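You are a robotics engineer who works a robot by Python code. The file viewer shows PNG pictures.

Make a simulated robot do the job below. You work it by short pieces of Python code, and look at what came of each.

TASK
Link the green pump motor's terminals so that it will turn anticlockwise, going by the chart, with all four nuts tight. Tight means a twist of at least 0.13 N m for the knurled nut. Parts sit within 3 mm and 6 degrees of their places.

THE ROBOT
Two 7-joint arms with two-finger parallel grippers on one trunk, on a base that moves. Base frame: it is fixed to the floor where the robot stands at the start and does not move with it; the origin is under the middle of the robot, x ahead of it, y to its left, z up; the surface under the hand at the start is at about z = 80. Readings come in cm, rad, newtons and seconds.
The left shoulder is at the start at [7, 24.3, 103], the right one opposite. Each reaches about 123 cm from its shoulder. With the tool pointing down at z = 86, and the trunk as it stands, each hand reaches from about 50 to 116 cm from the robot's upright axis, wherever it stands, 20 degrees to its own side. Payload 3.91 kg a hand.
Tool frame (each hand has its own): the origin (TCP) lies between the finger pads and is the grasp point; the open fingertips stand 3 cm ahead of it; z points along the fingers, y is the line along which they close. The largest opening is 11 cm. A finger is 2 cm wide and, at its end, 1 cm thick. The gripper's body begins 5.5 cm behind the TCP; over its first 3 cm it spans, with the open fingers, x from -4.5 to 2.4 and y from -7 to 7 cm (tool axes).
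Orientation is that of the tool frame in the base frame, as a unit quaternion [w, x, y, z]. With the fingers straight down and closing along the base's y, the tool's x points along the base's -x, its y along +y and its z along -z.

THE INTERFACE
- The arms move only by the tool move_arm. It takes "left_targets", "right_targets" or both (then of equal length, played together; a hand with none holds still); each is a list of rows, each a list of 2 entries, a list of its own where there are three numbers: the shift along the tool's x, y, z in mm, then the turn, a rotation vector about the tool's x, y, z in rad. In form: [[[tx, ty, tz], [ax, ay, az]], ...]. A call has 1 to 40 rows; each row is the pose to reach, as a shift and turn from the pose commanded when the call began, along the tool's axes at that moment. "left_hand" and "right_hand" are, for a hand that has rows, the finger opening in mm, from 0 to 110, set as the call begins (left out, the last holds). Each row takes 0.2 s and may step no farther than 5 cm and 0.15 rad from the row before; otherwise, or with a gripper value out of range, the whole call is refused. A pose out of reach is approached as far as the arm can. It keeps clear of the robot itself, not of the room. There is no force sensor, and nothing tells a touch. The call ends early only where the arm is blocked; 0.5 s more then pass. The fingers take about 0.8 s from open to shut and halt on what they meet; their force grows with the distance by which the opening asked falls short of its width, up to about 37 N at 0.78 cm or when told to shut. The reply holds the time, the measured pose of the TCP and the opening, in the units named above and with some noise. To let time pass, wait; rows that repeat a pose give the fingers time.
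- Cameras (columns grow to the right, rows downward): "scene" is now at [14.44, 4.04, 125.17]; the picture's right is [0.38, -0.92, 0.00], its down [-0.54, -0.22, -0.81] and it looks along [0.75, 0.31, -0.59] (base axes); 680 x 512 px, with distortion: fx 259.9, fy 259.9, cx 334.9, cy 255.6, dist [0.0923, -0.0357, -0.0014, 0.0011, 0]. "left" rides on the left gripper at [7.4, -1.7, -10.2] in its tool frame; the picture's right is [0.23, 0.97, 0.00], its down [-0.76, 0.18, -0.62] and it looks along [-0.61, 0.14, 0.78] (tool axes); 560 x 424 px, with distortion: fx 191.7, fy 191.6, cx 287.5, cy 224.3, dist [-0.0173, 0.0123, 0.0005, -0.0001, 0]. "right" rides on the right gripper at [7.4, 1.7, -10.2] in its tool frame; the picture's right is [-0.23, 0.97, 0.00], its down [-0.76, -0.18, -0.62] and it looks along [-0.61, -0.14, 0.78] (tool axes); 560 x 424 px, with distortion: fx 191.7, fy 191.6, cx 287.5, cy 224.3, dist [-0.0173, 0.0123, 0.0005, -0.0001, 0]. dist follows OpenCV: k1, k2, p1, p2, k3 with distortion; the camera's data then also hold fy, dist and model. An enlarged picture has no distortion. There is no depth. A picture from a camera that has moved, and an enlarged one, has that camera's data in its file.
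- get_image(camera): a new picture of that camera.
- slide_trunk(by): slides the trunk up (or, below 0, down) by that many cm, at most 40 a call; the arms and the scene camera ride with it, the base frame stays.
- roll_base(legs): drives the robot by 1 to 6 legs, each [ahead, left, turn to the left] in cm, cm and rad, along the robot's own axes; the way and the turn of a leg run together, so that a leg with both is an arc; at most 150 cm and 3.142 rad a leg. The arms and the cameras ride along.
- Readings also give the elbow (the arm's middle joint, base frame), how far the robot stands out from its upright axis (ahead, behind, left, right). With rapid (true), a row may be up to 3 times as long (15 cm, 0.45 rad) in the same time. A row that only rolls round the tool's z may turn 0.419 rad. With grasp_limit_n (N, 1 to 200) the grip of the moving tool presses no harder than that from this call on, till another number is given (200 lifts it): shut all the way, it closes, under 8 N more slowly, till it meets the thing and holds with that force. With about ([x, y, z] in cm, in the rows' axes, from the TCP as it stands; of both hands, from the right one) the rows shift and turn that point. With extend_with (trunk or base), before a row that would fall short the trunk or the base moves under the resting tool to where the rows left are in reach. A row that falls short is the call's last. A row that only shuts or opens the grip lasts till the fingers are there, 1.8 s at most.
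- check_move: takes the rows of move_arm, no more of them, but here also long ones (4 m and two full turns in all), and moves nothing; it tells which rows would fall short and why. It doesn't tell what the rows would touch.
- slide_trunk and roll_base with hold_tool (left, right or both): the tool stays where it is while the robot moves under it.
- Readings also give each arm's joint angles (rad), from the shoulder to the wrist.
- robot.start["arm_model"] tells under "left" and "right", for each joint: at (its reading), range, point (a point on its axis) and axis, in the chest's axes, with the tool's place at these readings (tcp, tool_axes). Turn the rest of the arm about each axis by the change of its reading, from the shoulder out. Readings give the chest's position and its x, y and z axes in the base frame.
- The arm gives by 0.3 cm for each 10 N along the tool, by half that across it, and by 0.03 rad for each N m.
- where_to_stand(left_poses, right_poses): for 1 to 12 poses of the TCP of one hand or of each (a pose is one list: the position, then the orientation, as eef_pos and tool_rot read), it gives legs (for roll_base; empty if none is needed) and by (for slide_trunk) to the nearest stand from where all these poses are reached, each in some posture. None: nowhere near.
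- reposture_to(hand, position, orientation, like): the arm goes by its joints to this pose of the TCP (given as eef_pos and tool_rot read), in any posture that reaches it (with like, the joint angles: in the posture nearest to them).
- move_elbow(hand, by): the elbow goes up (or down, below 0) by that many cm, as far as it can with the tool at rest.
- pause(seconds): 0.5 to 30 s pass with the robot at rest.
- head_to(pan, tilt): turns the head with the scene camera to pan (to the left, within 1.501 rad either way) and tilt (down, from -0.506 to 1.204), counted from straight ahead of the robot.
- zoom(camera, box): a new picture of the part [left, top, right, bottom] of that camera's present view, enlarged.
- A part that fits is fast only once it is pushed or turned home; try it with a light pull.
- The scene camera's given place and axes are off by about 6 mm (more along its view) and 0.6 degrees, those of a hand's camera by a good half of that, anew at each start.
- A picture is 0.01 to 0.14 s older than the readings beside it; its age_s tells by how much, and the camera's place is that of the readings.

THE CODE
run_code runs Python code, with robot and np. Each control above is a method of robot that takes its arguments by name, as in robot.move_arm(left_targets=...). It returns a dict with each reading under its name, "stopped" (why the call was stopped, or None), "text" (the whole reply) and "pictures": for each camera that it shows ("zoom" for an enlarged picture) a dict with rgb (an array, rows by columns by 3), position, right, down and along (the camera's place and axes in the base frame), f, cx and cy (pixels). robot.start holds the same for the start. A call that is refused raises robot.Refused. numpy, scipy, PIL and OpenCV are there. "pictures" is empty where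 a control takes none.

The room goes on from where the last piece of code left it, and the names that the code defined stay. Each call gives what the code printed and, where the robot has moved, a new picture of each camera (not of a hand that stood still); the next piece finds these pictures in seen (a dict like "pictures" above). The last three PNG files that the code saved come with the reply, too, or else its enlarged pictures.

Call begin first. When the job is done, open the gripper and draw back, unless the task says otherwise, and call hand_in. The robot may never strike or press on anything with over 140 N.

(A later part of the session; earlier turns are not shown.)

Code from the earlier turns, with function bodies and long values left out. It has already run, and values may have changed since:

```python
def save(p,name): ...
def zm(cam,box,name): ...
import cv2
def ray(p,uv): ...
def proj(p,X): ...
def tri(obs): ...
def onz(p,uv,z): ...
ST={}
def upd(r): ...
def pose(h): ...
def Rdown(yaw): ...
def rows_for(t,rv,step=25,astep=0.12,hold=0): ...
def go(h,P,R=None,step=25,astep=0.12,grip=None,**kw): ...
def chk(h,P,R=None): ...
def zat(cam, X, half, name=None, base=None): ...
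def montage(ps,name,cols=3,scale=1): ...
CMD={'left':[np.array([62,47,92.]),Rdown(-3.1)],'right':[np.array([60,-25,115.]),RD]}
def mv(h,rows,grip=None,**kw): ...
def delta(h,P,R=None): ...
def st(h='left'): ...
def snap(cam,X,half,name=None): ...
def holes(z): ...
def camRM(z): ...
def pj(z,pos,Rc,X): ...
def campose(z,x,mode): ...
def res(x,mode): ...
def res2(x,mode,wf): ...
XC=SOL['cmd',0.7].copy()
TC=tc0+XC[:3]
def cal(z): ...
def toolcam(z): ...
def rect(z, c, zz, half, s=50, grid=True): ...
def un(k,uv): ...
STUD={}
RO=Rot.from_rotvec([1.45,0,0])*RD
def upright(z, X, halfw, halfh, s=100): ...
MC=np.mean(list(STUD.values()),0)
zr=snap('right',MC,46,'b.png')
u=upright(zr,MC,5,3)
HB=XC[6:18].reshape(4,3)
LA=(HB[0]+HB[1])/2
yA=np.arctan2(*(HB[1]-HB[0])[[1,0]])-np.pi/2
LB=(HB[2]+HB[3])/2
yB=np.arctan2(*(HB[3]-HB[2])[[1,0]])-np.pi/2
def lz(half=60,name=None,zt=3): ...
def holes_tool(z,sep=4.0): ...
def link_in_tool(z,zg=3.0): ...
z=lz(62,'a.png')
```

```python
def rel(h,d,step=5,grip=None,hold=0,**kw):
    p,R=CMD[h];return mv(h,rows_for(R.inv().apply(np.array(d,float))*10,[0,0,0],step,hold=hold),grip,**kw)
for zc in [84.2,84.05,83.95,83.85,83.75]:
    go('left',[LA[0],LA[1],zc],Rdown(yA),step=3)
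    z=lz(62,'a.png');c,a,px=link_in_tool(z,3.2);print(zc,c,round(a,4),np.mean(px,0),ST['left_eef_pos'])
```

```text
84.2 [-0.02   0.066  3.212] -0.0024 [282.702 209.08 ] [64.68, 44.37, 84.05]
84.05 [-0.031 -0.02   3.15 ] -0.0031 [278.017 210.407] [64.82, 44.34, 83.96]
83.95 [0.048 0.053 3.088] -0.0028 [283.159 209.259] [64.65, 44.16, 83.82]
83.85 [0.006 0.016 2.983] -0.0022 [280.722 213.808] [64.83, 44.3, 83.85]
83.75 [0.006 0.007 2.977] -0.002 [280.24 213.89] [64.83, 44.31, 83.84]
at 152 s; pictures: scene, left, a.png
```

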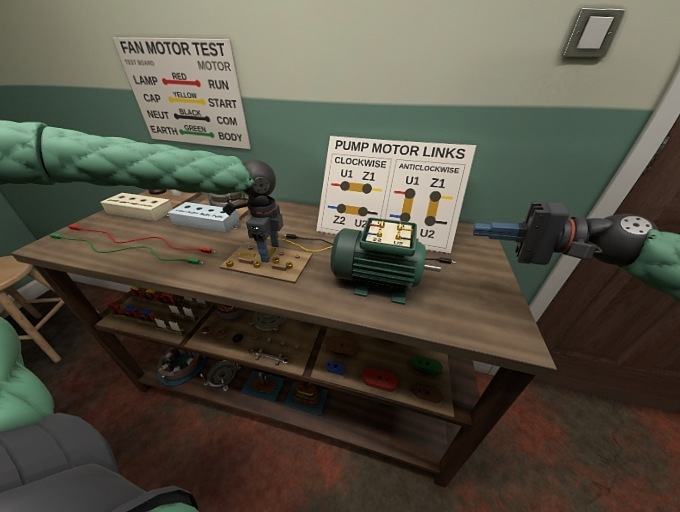

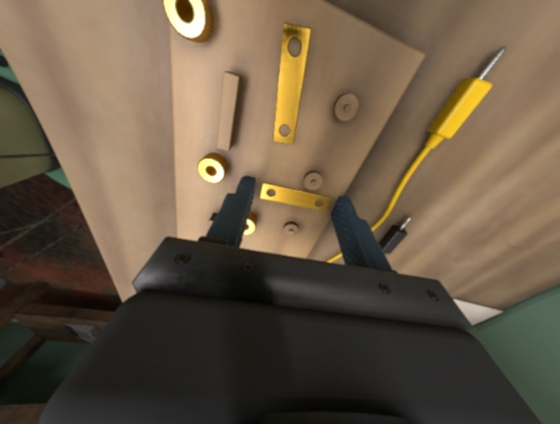

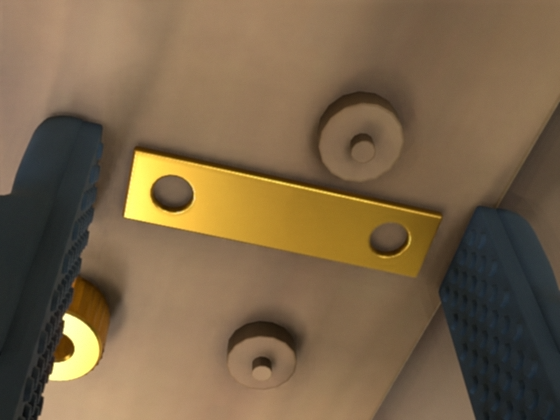

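```python
Z0=[[[0,0,0],[0,0,0]]]
mv('left',Z0,grip=0,grasp_limit_n=15);upd(robot.pause(seconds=0.5));st()
z=lz(62,'a.png');print(link_in_tool(z,3.0))
rel('left',[0,0,2.0],step=4);upd(robot.pause(seconds=0.5));st()
z=lz(62,'b.png');print(link_in_tool(z,3.0))
zs=snap('scene',LA+[0,0,2],45,'c.png')
```

```text
left cmd [64.9   44.382 83.75 ] yaw -1.374 meas-cmd [-0.2   -0.232  0.12 ] drot [ 0.     0.    -0.003] gap 5.52 q [-0.855, 1.944, 0.723, 2.051, 1.709, -1.309, -0.646] t 153.4
(array([-0.039, -0.007,  2.962]), np.float64(0.0016282911787218006), [array([170.964, 193.934]), array([386.806, 238.705])])
left cmd [64.9   44.382 85.75 ] yaw -1.374 meas-cmd [-0.07  -0.042 -0.21 ] drot [-0.001 -0.002 -0.003] gap 5.52 q [-0.826, 1.943, 0.728, 2.051, 1.73, -1.335, -0.653] t 155.4
(array([-0.042, -0.011,  2.963]), np.float64(0.004192712227378719), [array([170.654, 194.258]), array([386.618, 238.537])])
at 155 s; pictures: scene, left, a.png, b.png, c.png
```

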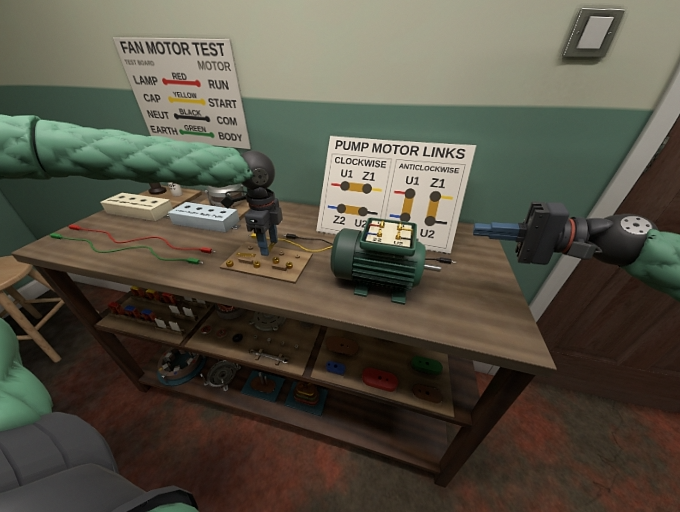

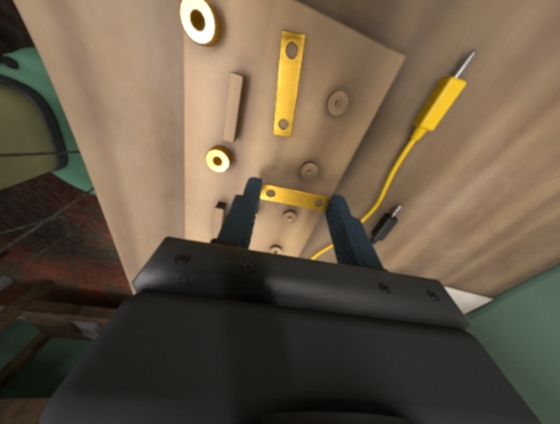

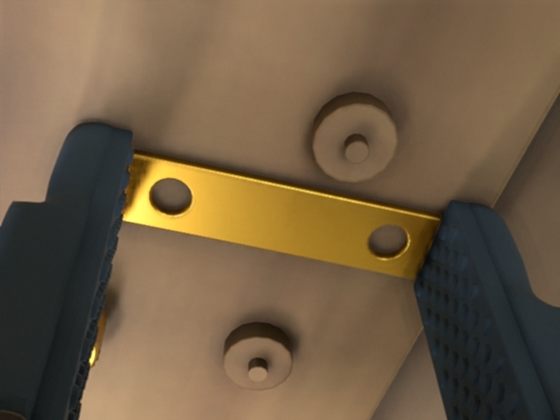

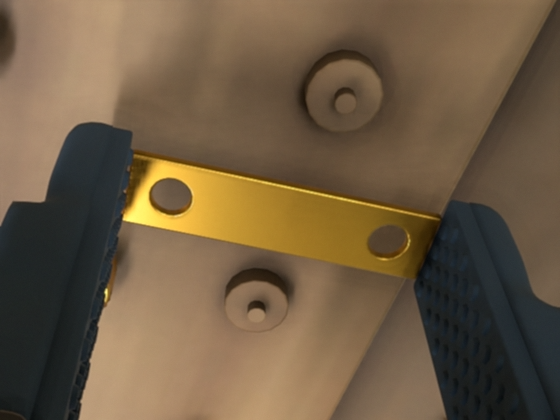

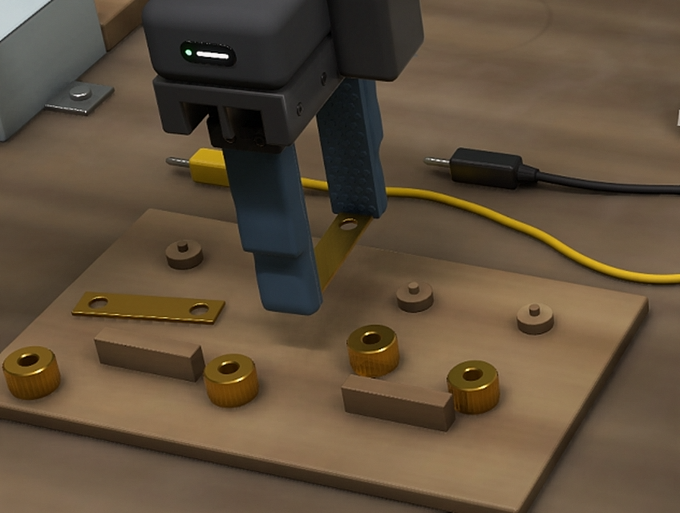

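```python
MY=0.1235
ex=np.array([np.cos(MY),np.sin(MY),0]);ey=np.array([-np.sin(MY),np.cos(MY),0])
SP={'U1':MC+2*ex+2*ey,'Z2':MC-2*ex+2*ey,'Z1':MC+2*ex-2*ey,'U2':MC-2*ex-2*ey}
print(MC,SP)
yL=MY-np.pi/2
go('left',[LA[0],LA[1],104],Rdown(yA),step=15)
T1=(SP['U1']+SP['Z2'])/2
go('left',[T1[0],T1[1],104],Rdown(yL),step=18)
go('left',[T1[0],T1[1],101.3],Rdown(yL),step=8);upd(robot.pause(seconds=0.5));st()
def side(name=None,X=None,hw=5,hh=3,s=100,half=46):
    X=MC if X is None else X
    zr=snap('right',X+[0.5,0,0],half);u=upright(zr,X+[0.5,0,0],hw,hh,s)
    if name: save(u,name)
    return u
z=lz(50,'a.png',zt=3.5);u=side('b.png')
t=cal(z);print({n:proj(t,X)[0] for n,X in SP.items()})
```

```text
[66.152 11.488 96.708] {'U1': array([67.89 , 13.719, 96.708]), 'Z2': array([63.921, 13.226, 96.708]), 'Z1': array([68.383,  9.749, 96.708]), 'U2': array([64.414,  9.257, 96.708])}
left cmd [ 65.906  13.472 101.3  ] yaw -1.447 meas-cmd [-0.176 -0.062 -0.16 ] drot [ 0.003  0.003 -0.002] gap 5.52 q [-0.799, 2.47, 0.993, 2.028, 2.084, -1.302, -0.339] t 165.0
{'U1': array([402.023, 205.601]), 'Z2': array([154.385, 151.592]), 'Z1': array([330.622, 394.794]), 'U2': array([112.865, 353.311])}
at 165 s; pictures: scene, left, a.png, b.png
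```

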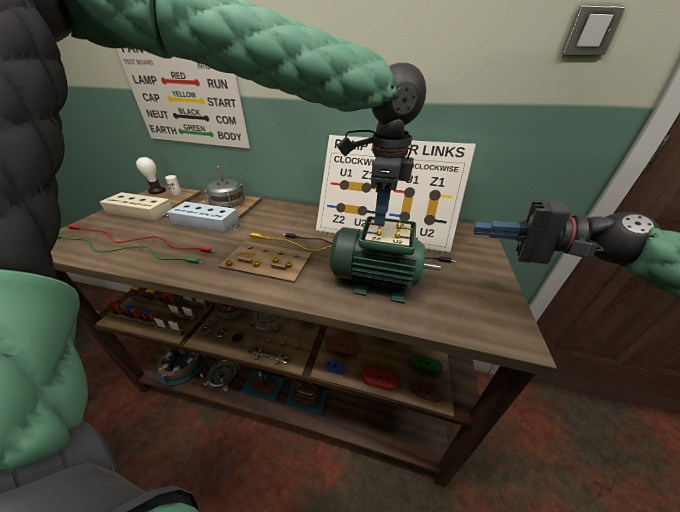

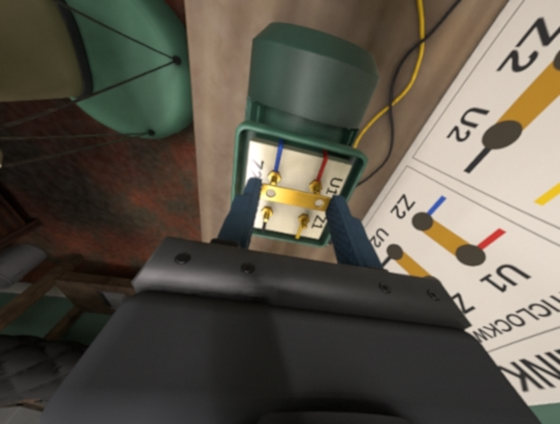

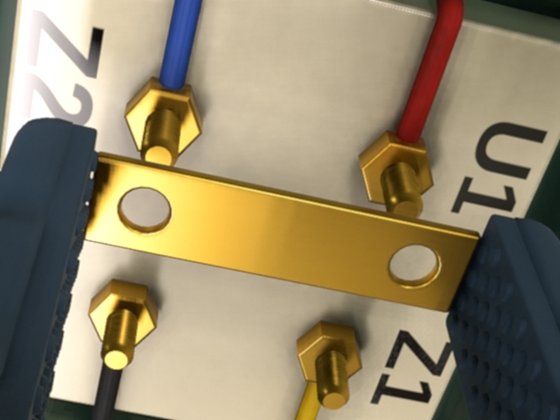

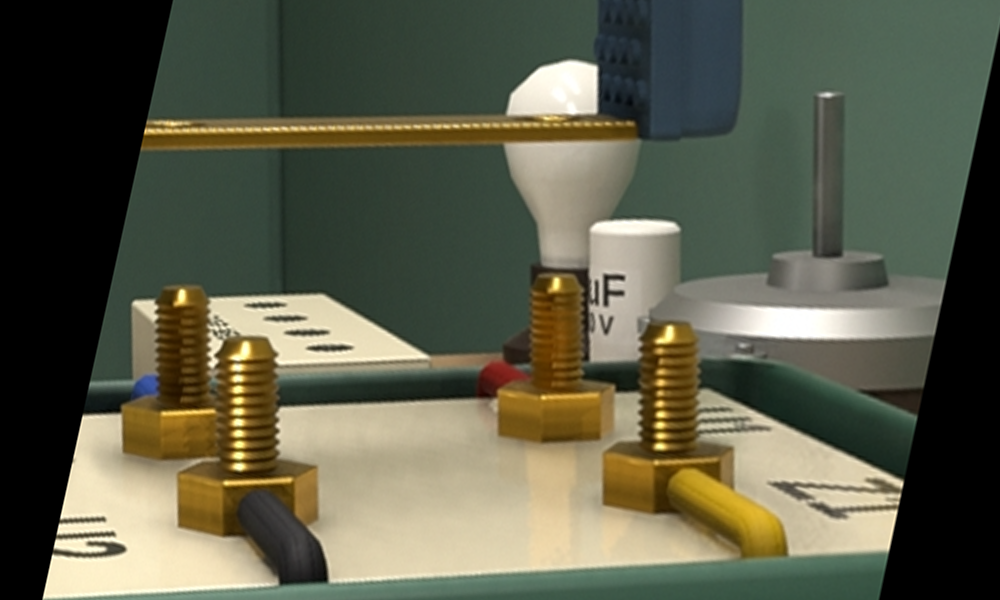

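```python
def side(name=None,X=None,hw=4.6,hh=2.6,s=110,half=62):
    X=MC if X is None else X
    X=X+[-0.6,0,0]
    zr=snap('right',X,half);u=upright(zr,X,hw,hh,s)
    if name: save(u,name)
    return u
go('left',[T1[0],T1[1],100.0],Rdown(yL),step=4);upd(robot.pause(seconds=0.5));st()
z=lz(46,'a.png',zt=3.1);u=side('b.png')
t=cal(z);print({n:proj(t,X)[0] for n,X in SP.items()})
zs=snap('scene',MC,30,'c.png')
```

```text
left cmd [ 65.906  13.472 100.   ] yaw -1.447 meas-cmd [-0.236 -0.022 -0.23 ] drot [ 0.003  0.003 -0.002] gap 5.52 q [-0.81, 2.471, 0.981, 2.037, 2.068, -1.283, -0.332] t 166.7
{'U1': array([423.626, 233.745]), 'Z2': array([136.863, 172.805]), 'Z1': array([340.255, 444.711]), 'U2': array([ 90.037, 398.631])}
at 167 s; pictures: scene, left, a.png, b.png, c.png
```

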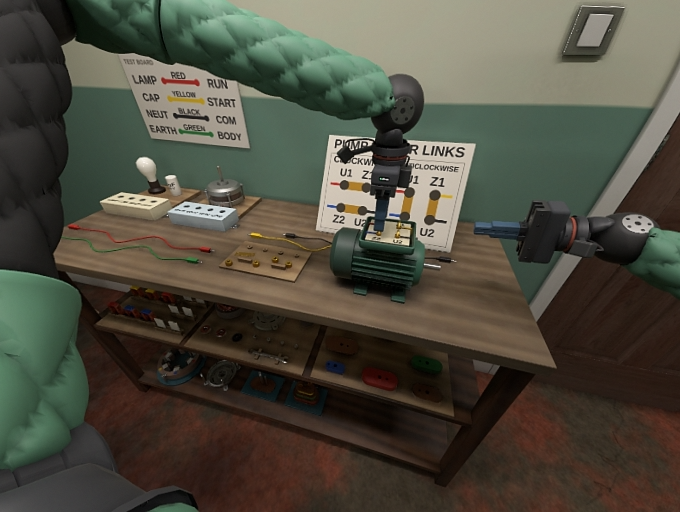

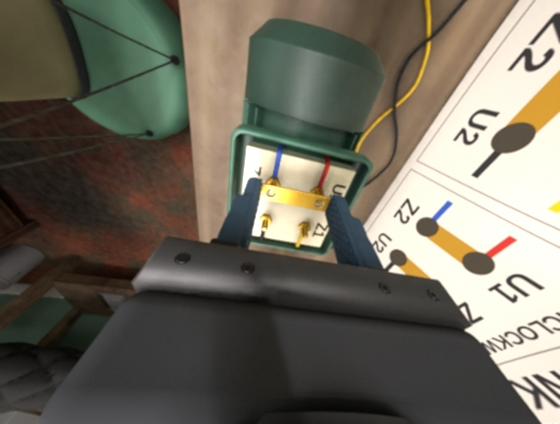

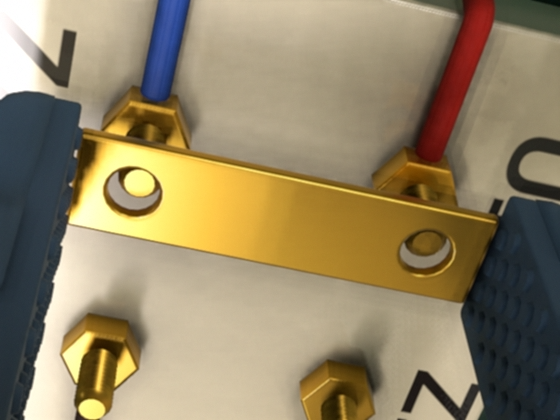

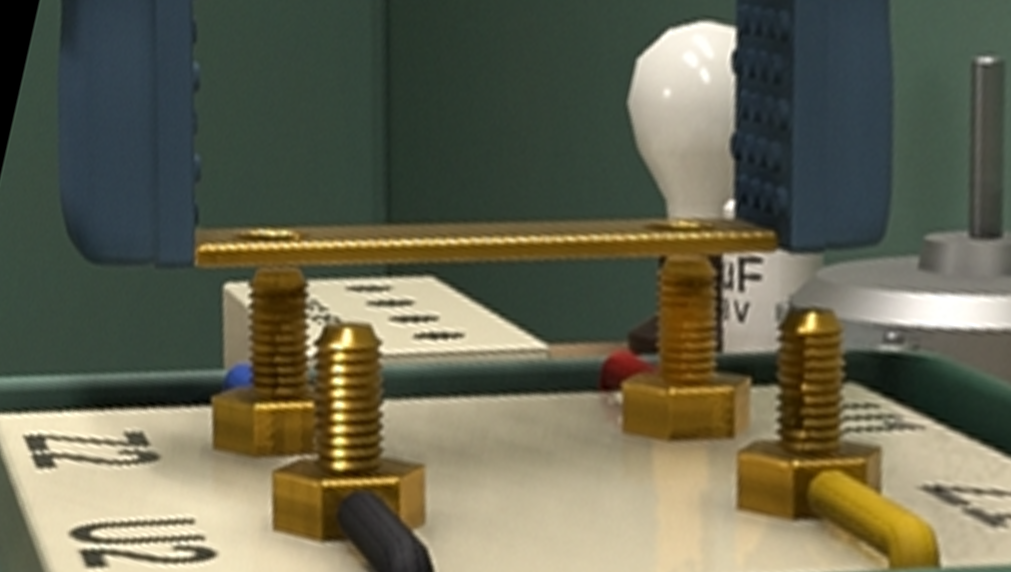

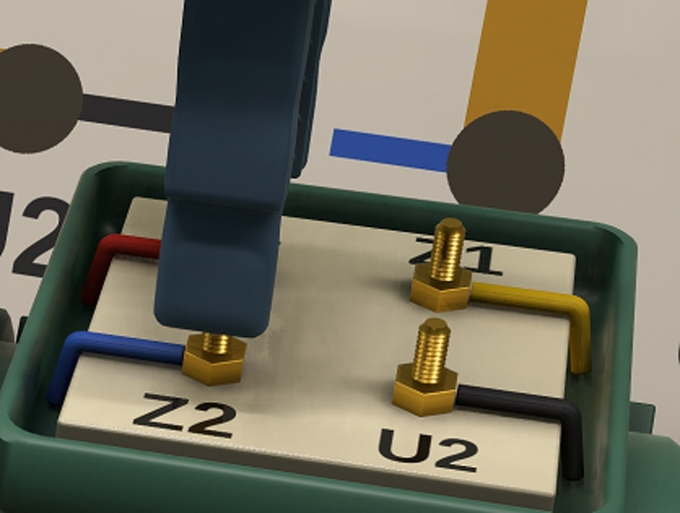

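```python
t=toolcam(z)
a=[onz(t,c,3.2) for c in[(140,183),(427,242)]];b=[onz(t,c,2.96) for c in[(133,191),(426,251)]]
print(a,b);off=np.mean(a,0)-np.mean(b,0);print(off)
d=CMD['left'][1].apply([off[0],off[1],0]);print(d)
rel('left',d+[0,0,-0.05]);upd(robot.pause(seconds=0.5));st()
z=lz(46,'a.png',zt=3.1);u=side('b.png')
```

```text
[array([-0.08 , -1.925,  3.2  ]), array([-0.062,  2.071,  3.2  ])] [array([-0.083, -2.001,  2.96 ]), array([-0.066,  2.027,  2.96 ])]
[0.003 0.06  0.24 ]
[0.06  0.011 0.   ]
left cmd [65.965 13.483 99.95 ] yaw -1.447 meas-cmd [-0.285 -0.033 -0.18 ] drot [ 0.003  0.003 -0.002] gap 5.52 q [-0.81, 2.471, 0.981, 2.037, 2.068, -1.283, -0.332] t 167.4
at 167 s; pictures: scene, a.png, b.png
```

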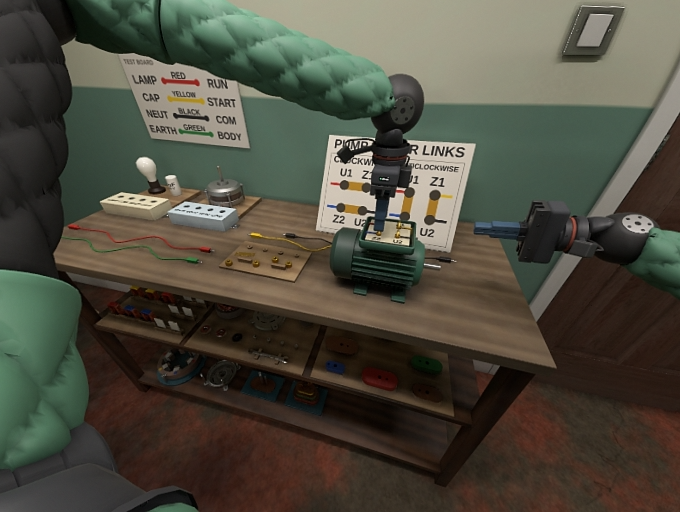

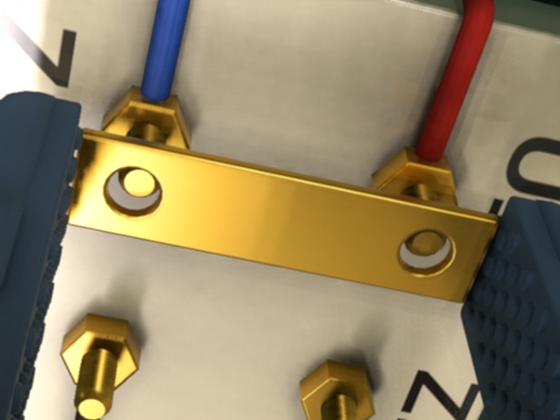

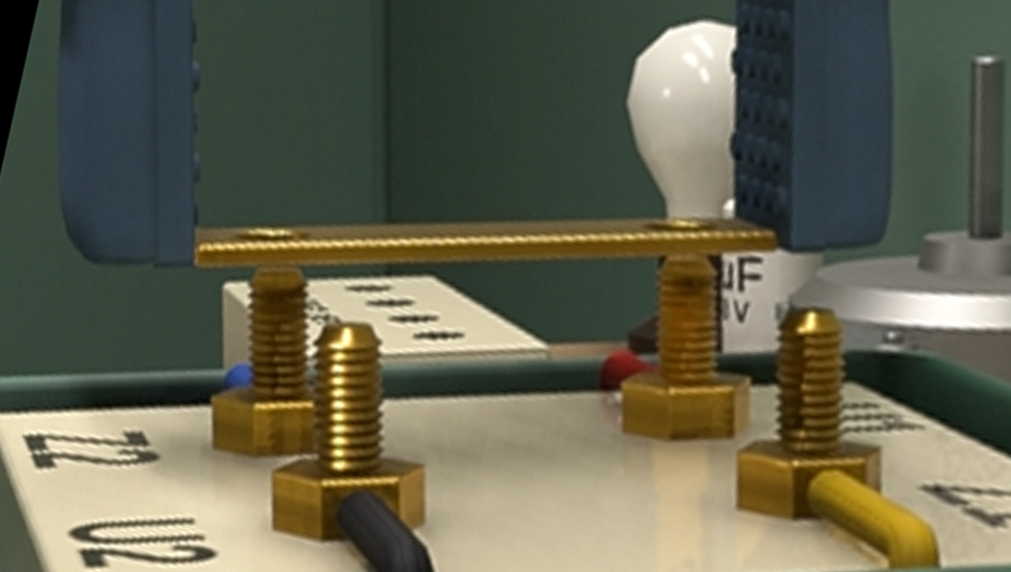

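```python
rel('left',[0,0,-0.45],step=1.5);upd(robot.pause(seconds=0.5));st()
z=lz(46,'a.png',zt=3.1);u=side('b.png')
```

```text
left cmd [65.965 13.483 99.5  ] yaw -1.447 meas-cmd [-0.095 -0.353 -0.27 ] drot [ 0.003  0.003 -0.003] gap 5.52 q [-0.815, 2.473, 0.977, 2.039, 2.063, -1.274, -0.33] t 168.8
at 169 s; pictures: scene, left, a.png, b.png
```

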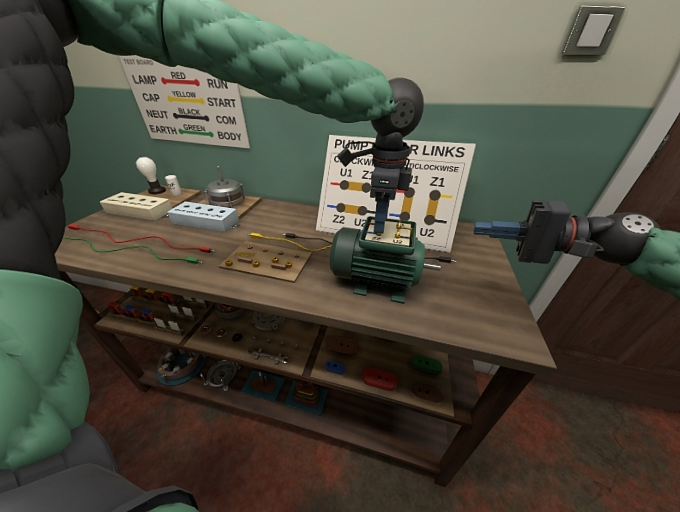

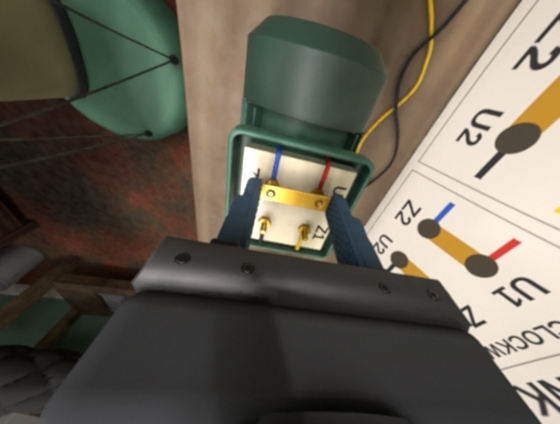

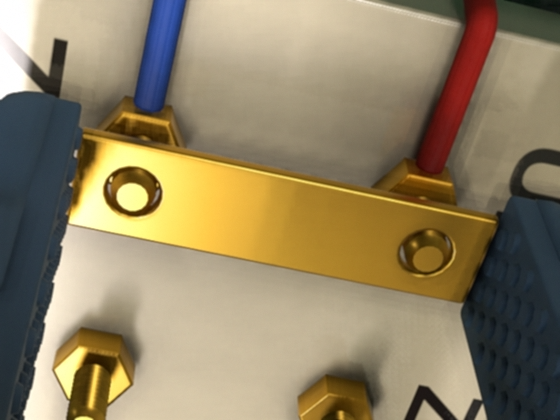

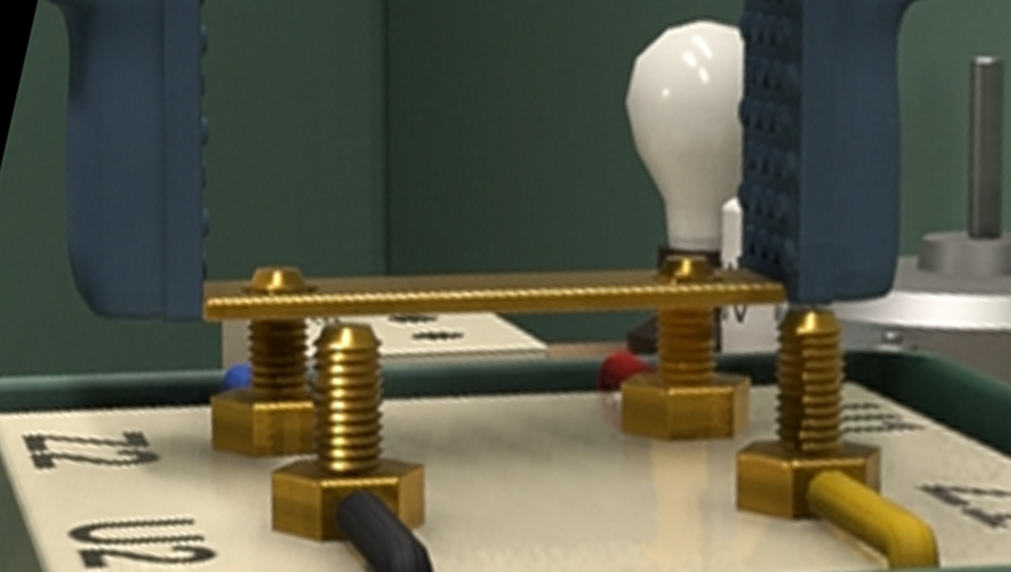

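```python
rel('left',[0,0,-0.78],step=2);upd(robot.pause(seconds=0.5));st()
u=side('a.png')
mv('left',Z0,grip=63);upd(robot.pause(seconds=0.5))
rel('left',[0,0,3.5],step=7);st()
z=lz(60,'c.png',zt=6);u=side('b.png')
```

```text
left cmd [65.965 13.483 98.72 ] yaw -1.447 meas-cmd [-0.165 -0.283 -0.1  ] drot [ 0.003  0.003 -0.003] gap 5.52 q [-0.822, 2.475, 0.97, 2.042, 2.054, -1.265, -0.326] t 170.4
left cmd [ 65.965  13.483 102.22 ] yaw -1.447 meas-cmd [-0.275 -0.233 -0.13 ] drot [ 0.007 -0.004 -0.002] gap 6.29 q [-0.792, 2.468, 1.002, 2.025, 2.086, -1.314, -0.339] t 173.0
at 173 s; pictures: scene, left, a.png, c.png, b.png
```

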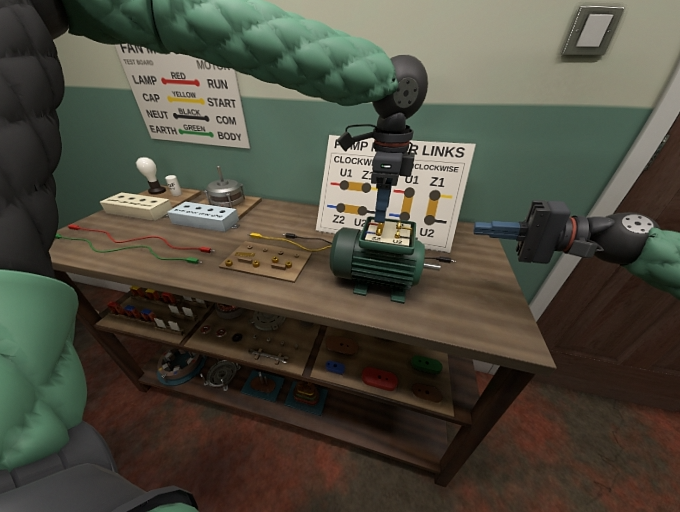

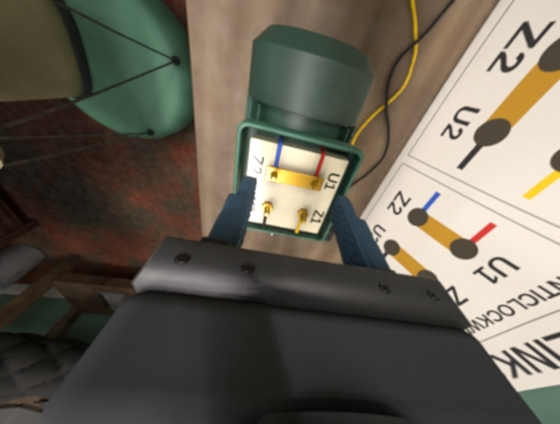

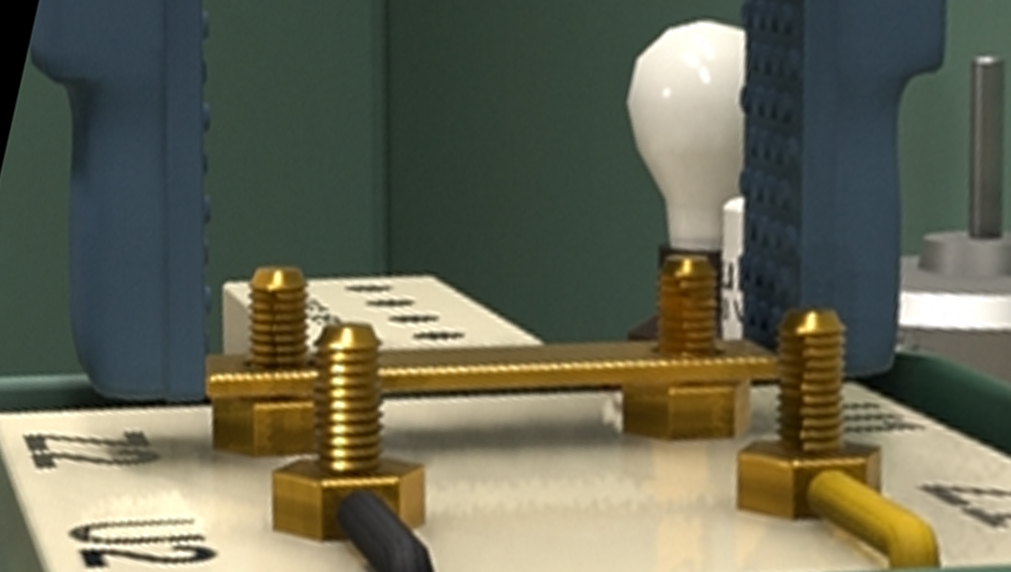

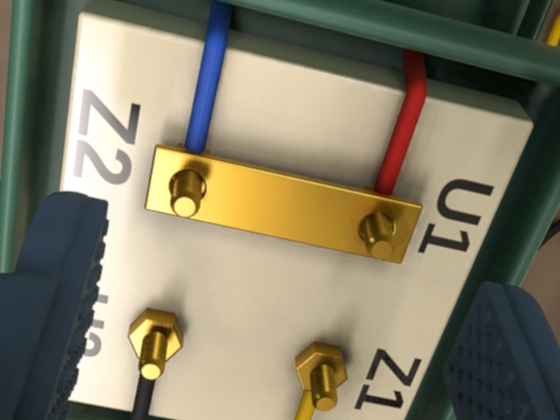

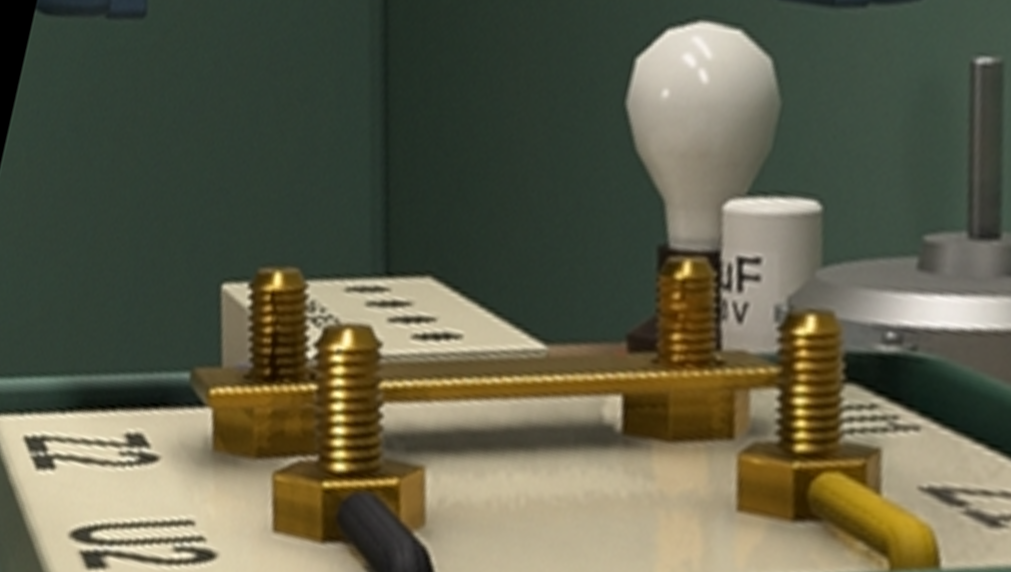

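```python
rel('left',[0,0,2],step=10)
go('left',[LB[0],LB[1],104],Rdown(yB),grip=63)
go('left',[LB[0],LB[1],88],Rdown(yB))
go('left',[LB[0],LB[1],84.6],Rdown(yB),step=8);robot.pause(seconds=0.5);st()
z=lz(62,'a.png');print(link_in_tool(z,3.7))
zs=snap('scene',LB+[0,0,1],45,'b.png')
```

```text
left cmd [61.46  50.482 84.6  ] yaw 0.290 meas-cmd [-0.13  -0.082  0.   ] drot [ 0.002  0.002 -0.003] gap 6.29 q [-0.548, 1.874, 0.412, 2.072, 1.721, -1.311, 0.909] t 181.3
(array([-0.025, -0.069,  3.686]), np.float64(0.004447748878418264), [array([170.549, 173.146]), array([379.296, 216.613])])
at 182 s; pictures: scene, left, a.png, b.png
```

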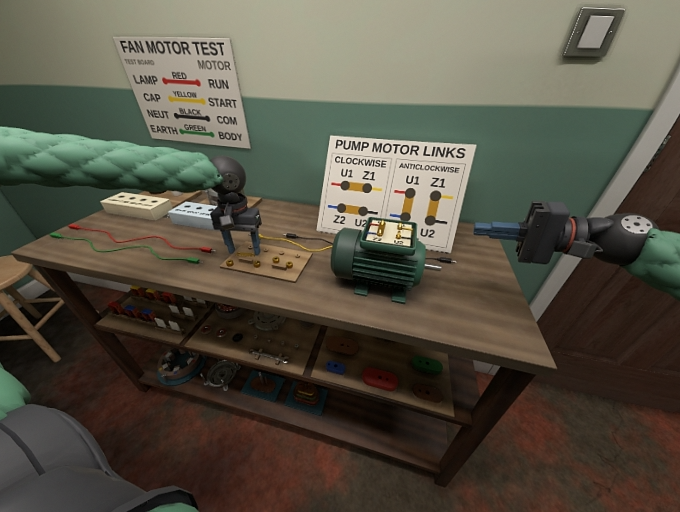

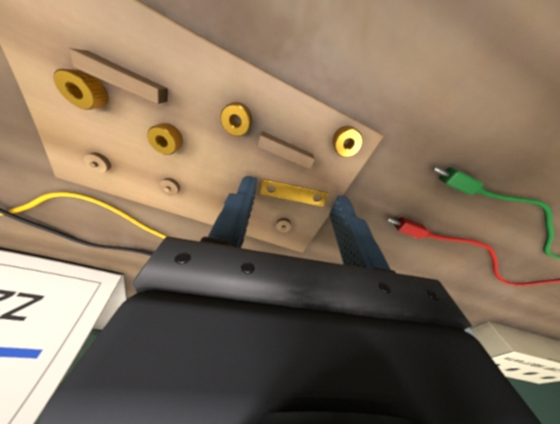

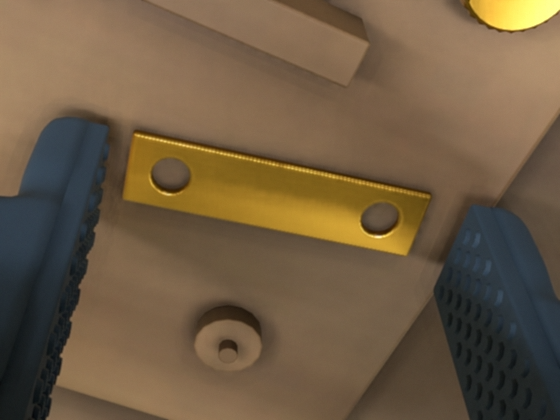

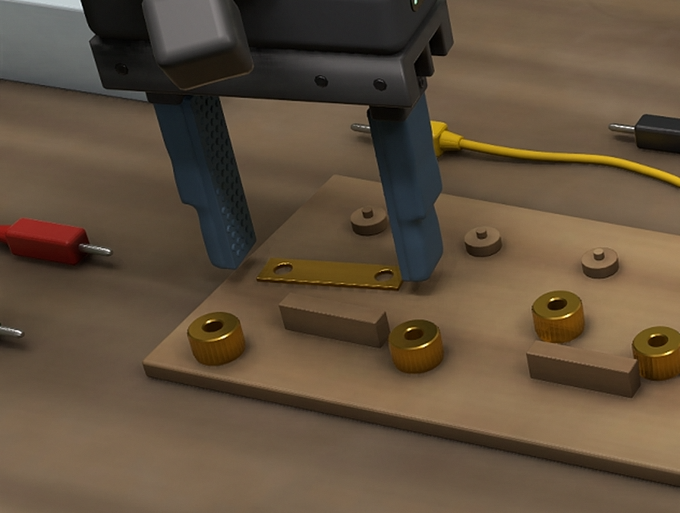

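```python
dB=Rdown(yB).apply([-0.02,-0.06,0])
for zc in [84.0,83.85,83.75]:
    go('left',[LB[0]+dB[0],LB[1]+dB[1],zc],Rdown(yB),step=3)
    z=lz(62,'a.png');c,a,px=link_in_tool(z,3.2);print(zc,c,round(a,4),np.mean(px,0),ST['left_eef_pos'])
if c[2]<3.01:
    mv('left',Z0,grip=0,grasp_limit_n=15);upd(robot.pause(seconds=0.5));st()
    rel('left',[0,0,2.0],step=4);upd(robot.pause(seconds=0.5));st()
    z=lz(62,'b.png');print(link_in_tool(z,3.0))
```

```text
84.0 [0.02  0.007 3.106] 0.0047 [280.347 209.559] [61.32, 50.41, 84.0]
83.85 [0.051 0.065 2.969] 0.0058 [284.087 212.689] [61.42, 50.33, 83.78]
83.75 [0.053 0.039 2.955] 0.0046 [282.732 212.714] [61.41, 50.35, 83.78]
left cmd [61.496 50.43  83.75 ] yaw 0.290 meas-cmd [-0.076 -0.05   0.02 ] drot [-0.     0.002 -0.003] gap 5.5 q [-0.562, 1.878, 0.41, 2.066, 1.719, -1.295, 0.906] t 185.3
left cmd [61.496 50.43  85.75 ] yaw 0.290 meas-cmd [-0.186 -0.13  -0.13 ] drot [-0.002  0.002 -0.003] gap 5.5 q [-0.529, 1.874, 0.414, 2.068, 1.738, -1.326, 0.902] t 187.3
(array([ 0.066, -0.013,  2.947]), np.float64(0.0028459491831857283), [array([171.644, 189.22 ]), array([388.581, 234.151])])
at 187 s; pictures: scene, left, a.png, b.png
```

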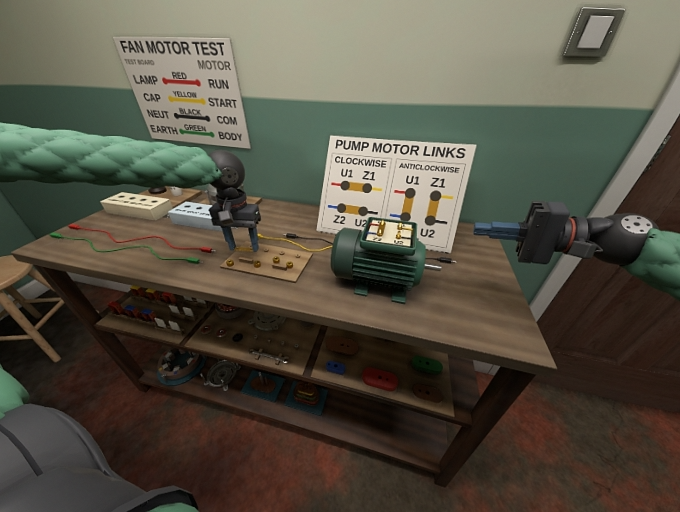

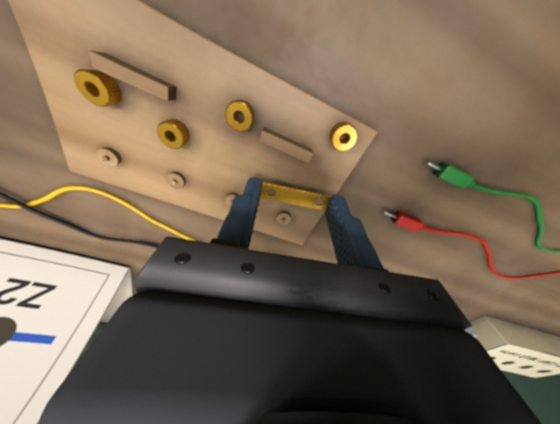

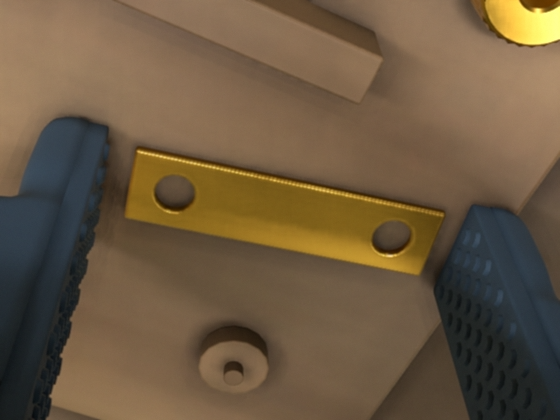

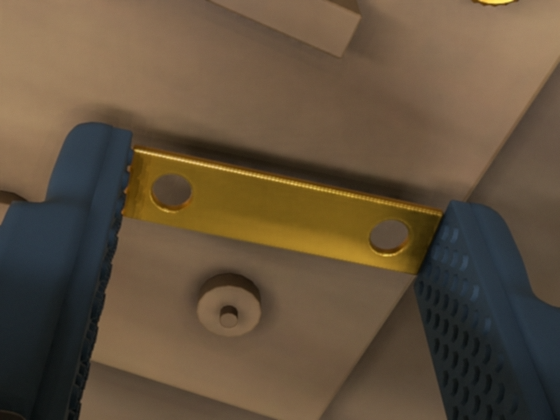

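```python
go('left',[LB[0],LB[1],104],Rdown(yB),step=15)
T2=(SP['Z1']+SP['U2'])/2+[0.06,0.01,0]-Rdown(yL).apply([0.11,0,0])
go('left',[T2[0],T2[1],104],Rdown(yL),step=18)
go('left',[T2[0],T2[1],101.3],Rdown(yL),step=8)
go('left',[T2[0],T2[1],100.05],Rdown(yL),step=4);upd(robot.pause(seconds=0.5));st()
z=lz(46,'a.png',zt=3.1);u=side('b.png')
```

```text
left cmd [ 66.472   9.404 100.05 ] yaw -1.447 meas-cmd [-0.342 -0.204 -0.16 ] drot [ 0.003 -0.003 -0.   ] gap 5.5 q [-0.836, 2.543, 1.012, 2.009, 2.075, -1.26, -0.286] t 199.7
at 200 s; pictures: scene, left, a.png, b.png
```

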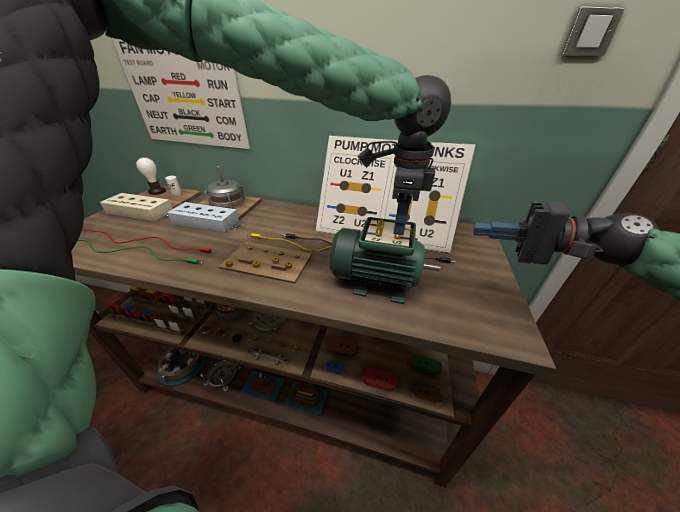

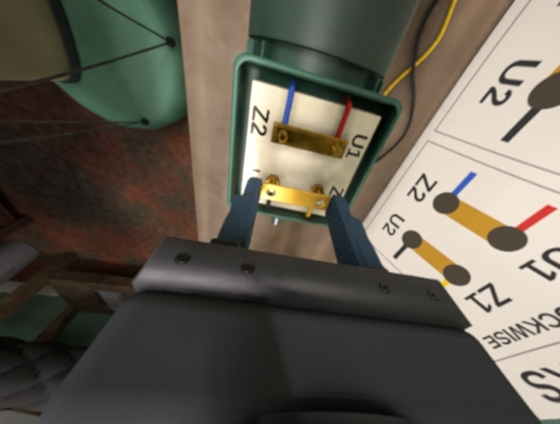

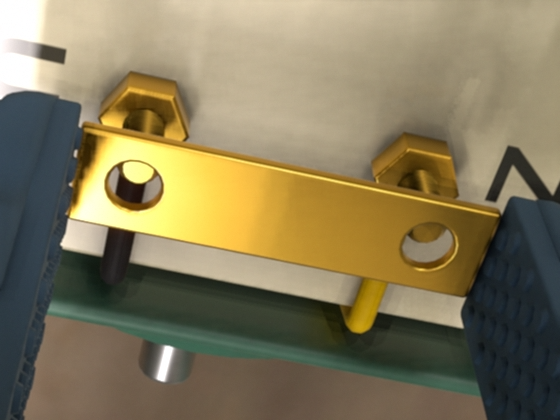

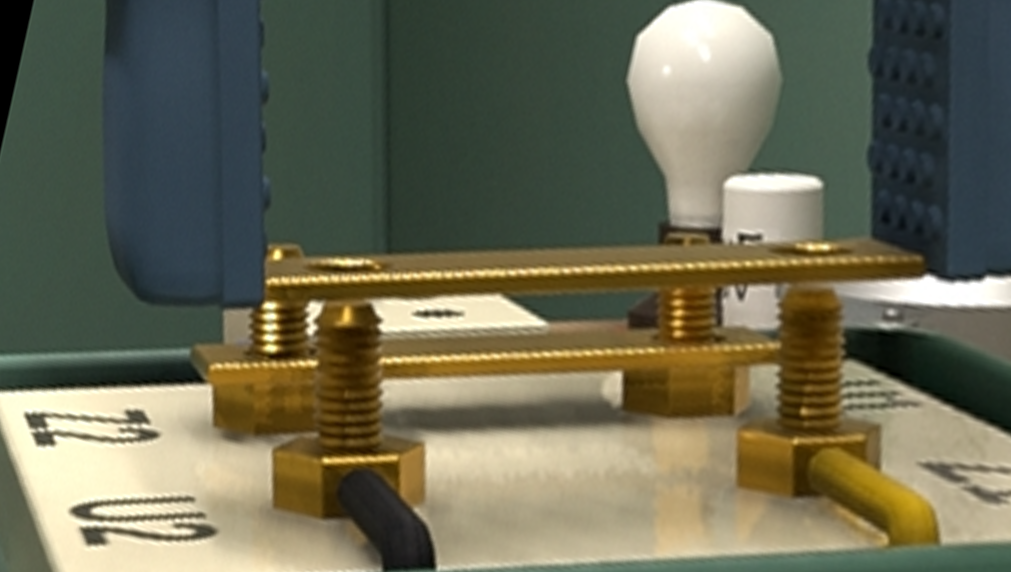

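```python
t=toolcam(z)
a=[onz(t,c,3.2) for c in[(137,170),(427,228)]];b=[onz(t,c,2.96) for c in[(134,185),(430,245)]]
off=np.mean(a,0)-np.mean(b,0);print(off)
d=CMD['left'][1].apply([off[0],off[1],0]);print(d)
rel('left',d+[0,0,-0.1]);upd(robot.pause(seconds=0.5));st()
z=lz(46,'a.png',zt=3.1);u=side('b.png')
```

```text
[ 0.102 -0.022  0.24 ]
[-0.035  0.099  0.   ]
left cmd [66.437  9.503 99.95 ] yaw -1.447 meas-cmd [-0.117 -0.213 -0.25 ] drot [ 0.003 -0.003 -0.   ] gap 5.5 q [-0.836, 2.541, 1.011, 2.011, 2.073, -1.258, -0.286] t 200.9
at 201 s; pictures: scene, a.png, b.png
```

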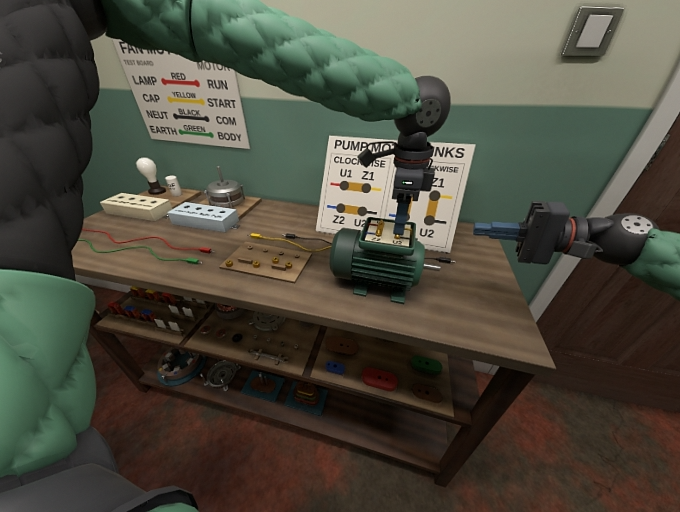

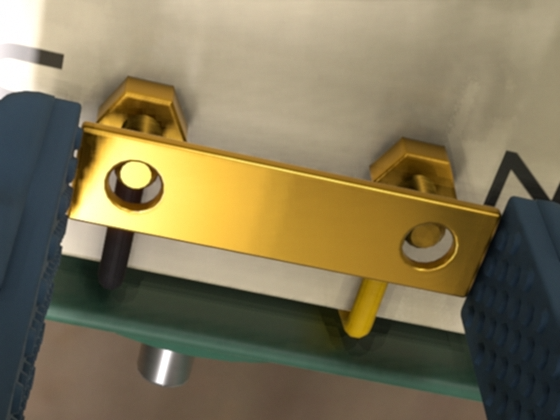

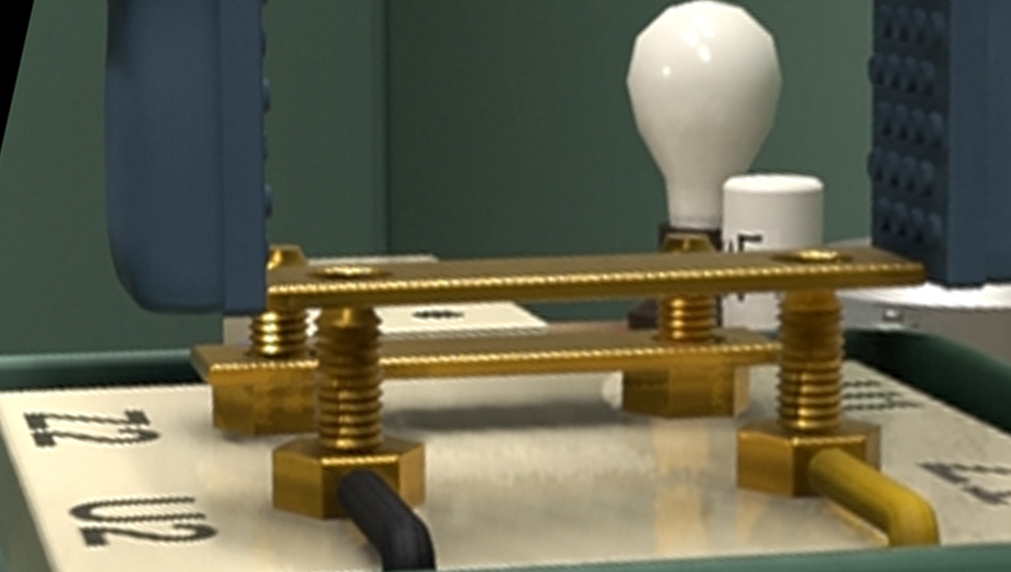

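```python
rel('left',[0,0.03,-0.45],step=1.5);upd(robot.pause(seconds=0.5));st()
z=lz(46,'a.png',zt=3.1);u=side('b.png')
```

```text
left cmd [66.437  9.533 99.5  ] yaw -1.447 meas-cmd [-0.297 -0.233 -0.08 ] drot [ 0.003 -0.003 -0.   ] gap 5.5 q [-0.84, 2.541, 1.007, 2.014, 2.068, -1.253, -0.284] t 202.4
at 202 s; pictures: scene, left, a.png, b.png
```

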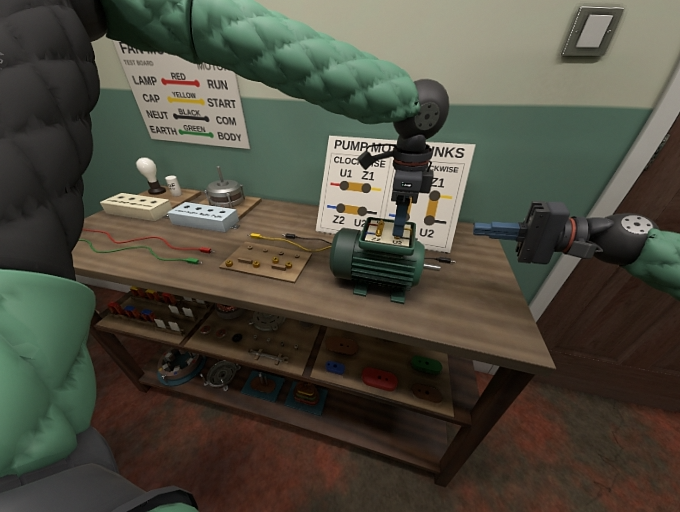

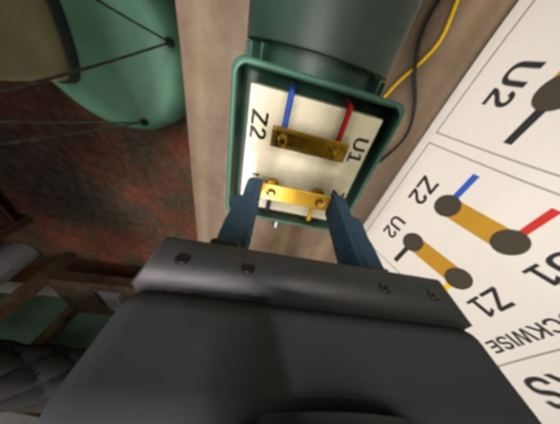

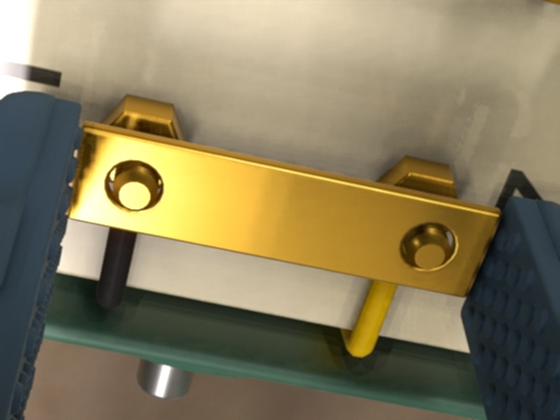

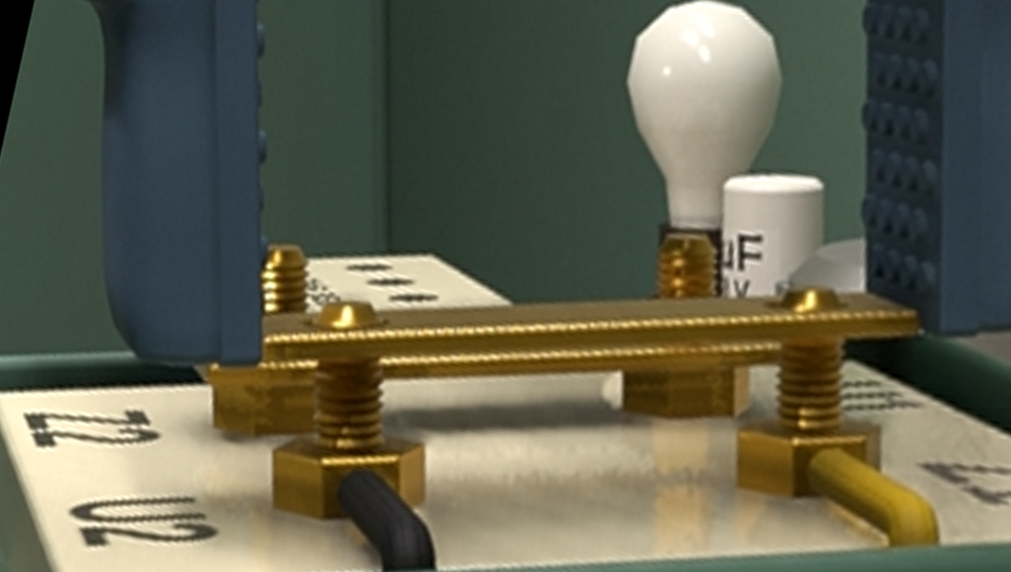

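```python
rel('left',[0,0,-0.84],step=2);upd(robot.pause(seconds=0.5));st()
mv('left',Z0,grip=63);upd(robot.pause(seconds=0.5))
rel('left',[0,0,3.5],step=7);st()
u=side('a.png')
rel('left',[0,0,2],step=10)
go('left',[62,42,104],Rdown(0),grip=110)
NV=[]
for P,yaw in [([63,41,92],0),([62,41,92],-1.2)]:
    go('left',P,Rdown(yaw));robot.pause(seconds=0.5)
    NV.append(snap('left',np.array([60.5,40,81.5]),80))
montage([rect(cal(z),[60.5,40.5],81.95,6,50) for z in NV],'b.png',2)
```

```text
left cmd [66.437  9.533 98.66 ] yaw -1.447 meas-cmd [-0.157 -0.223 -0.17 ] drot [ 0.003 -0.003 -0.   ] gap 5.5 q [-0.846, 2.543, 1.0, 2.016, 2.059, -1.241, -0.281] t 204.1
left cmd [ 66.437   9.533 102.16 ] yaw -1.447 meas-cmd [-0.177 -0.103 -0.05 ] drot [ 0.004 -0.001  0.001] gap 6.31 q [-0.817, 2.536, 1.028, 1.995, 2.1, -1.293, -0.302] t 207.3
at 217 s; pictures: scene, left, a.png, b.png
```

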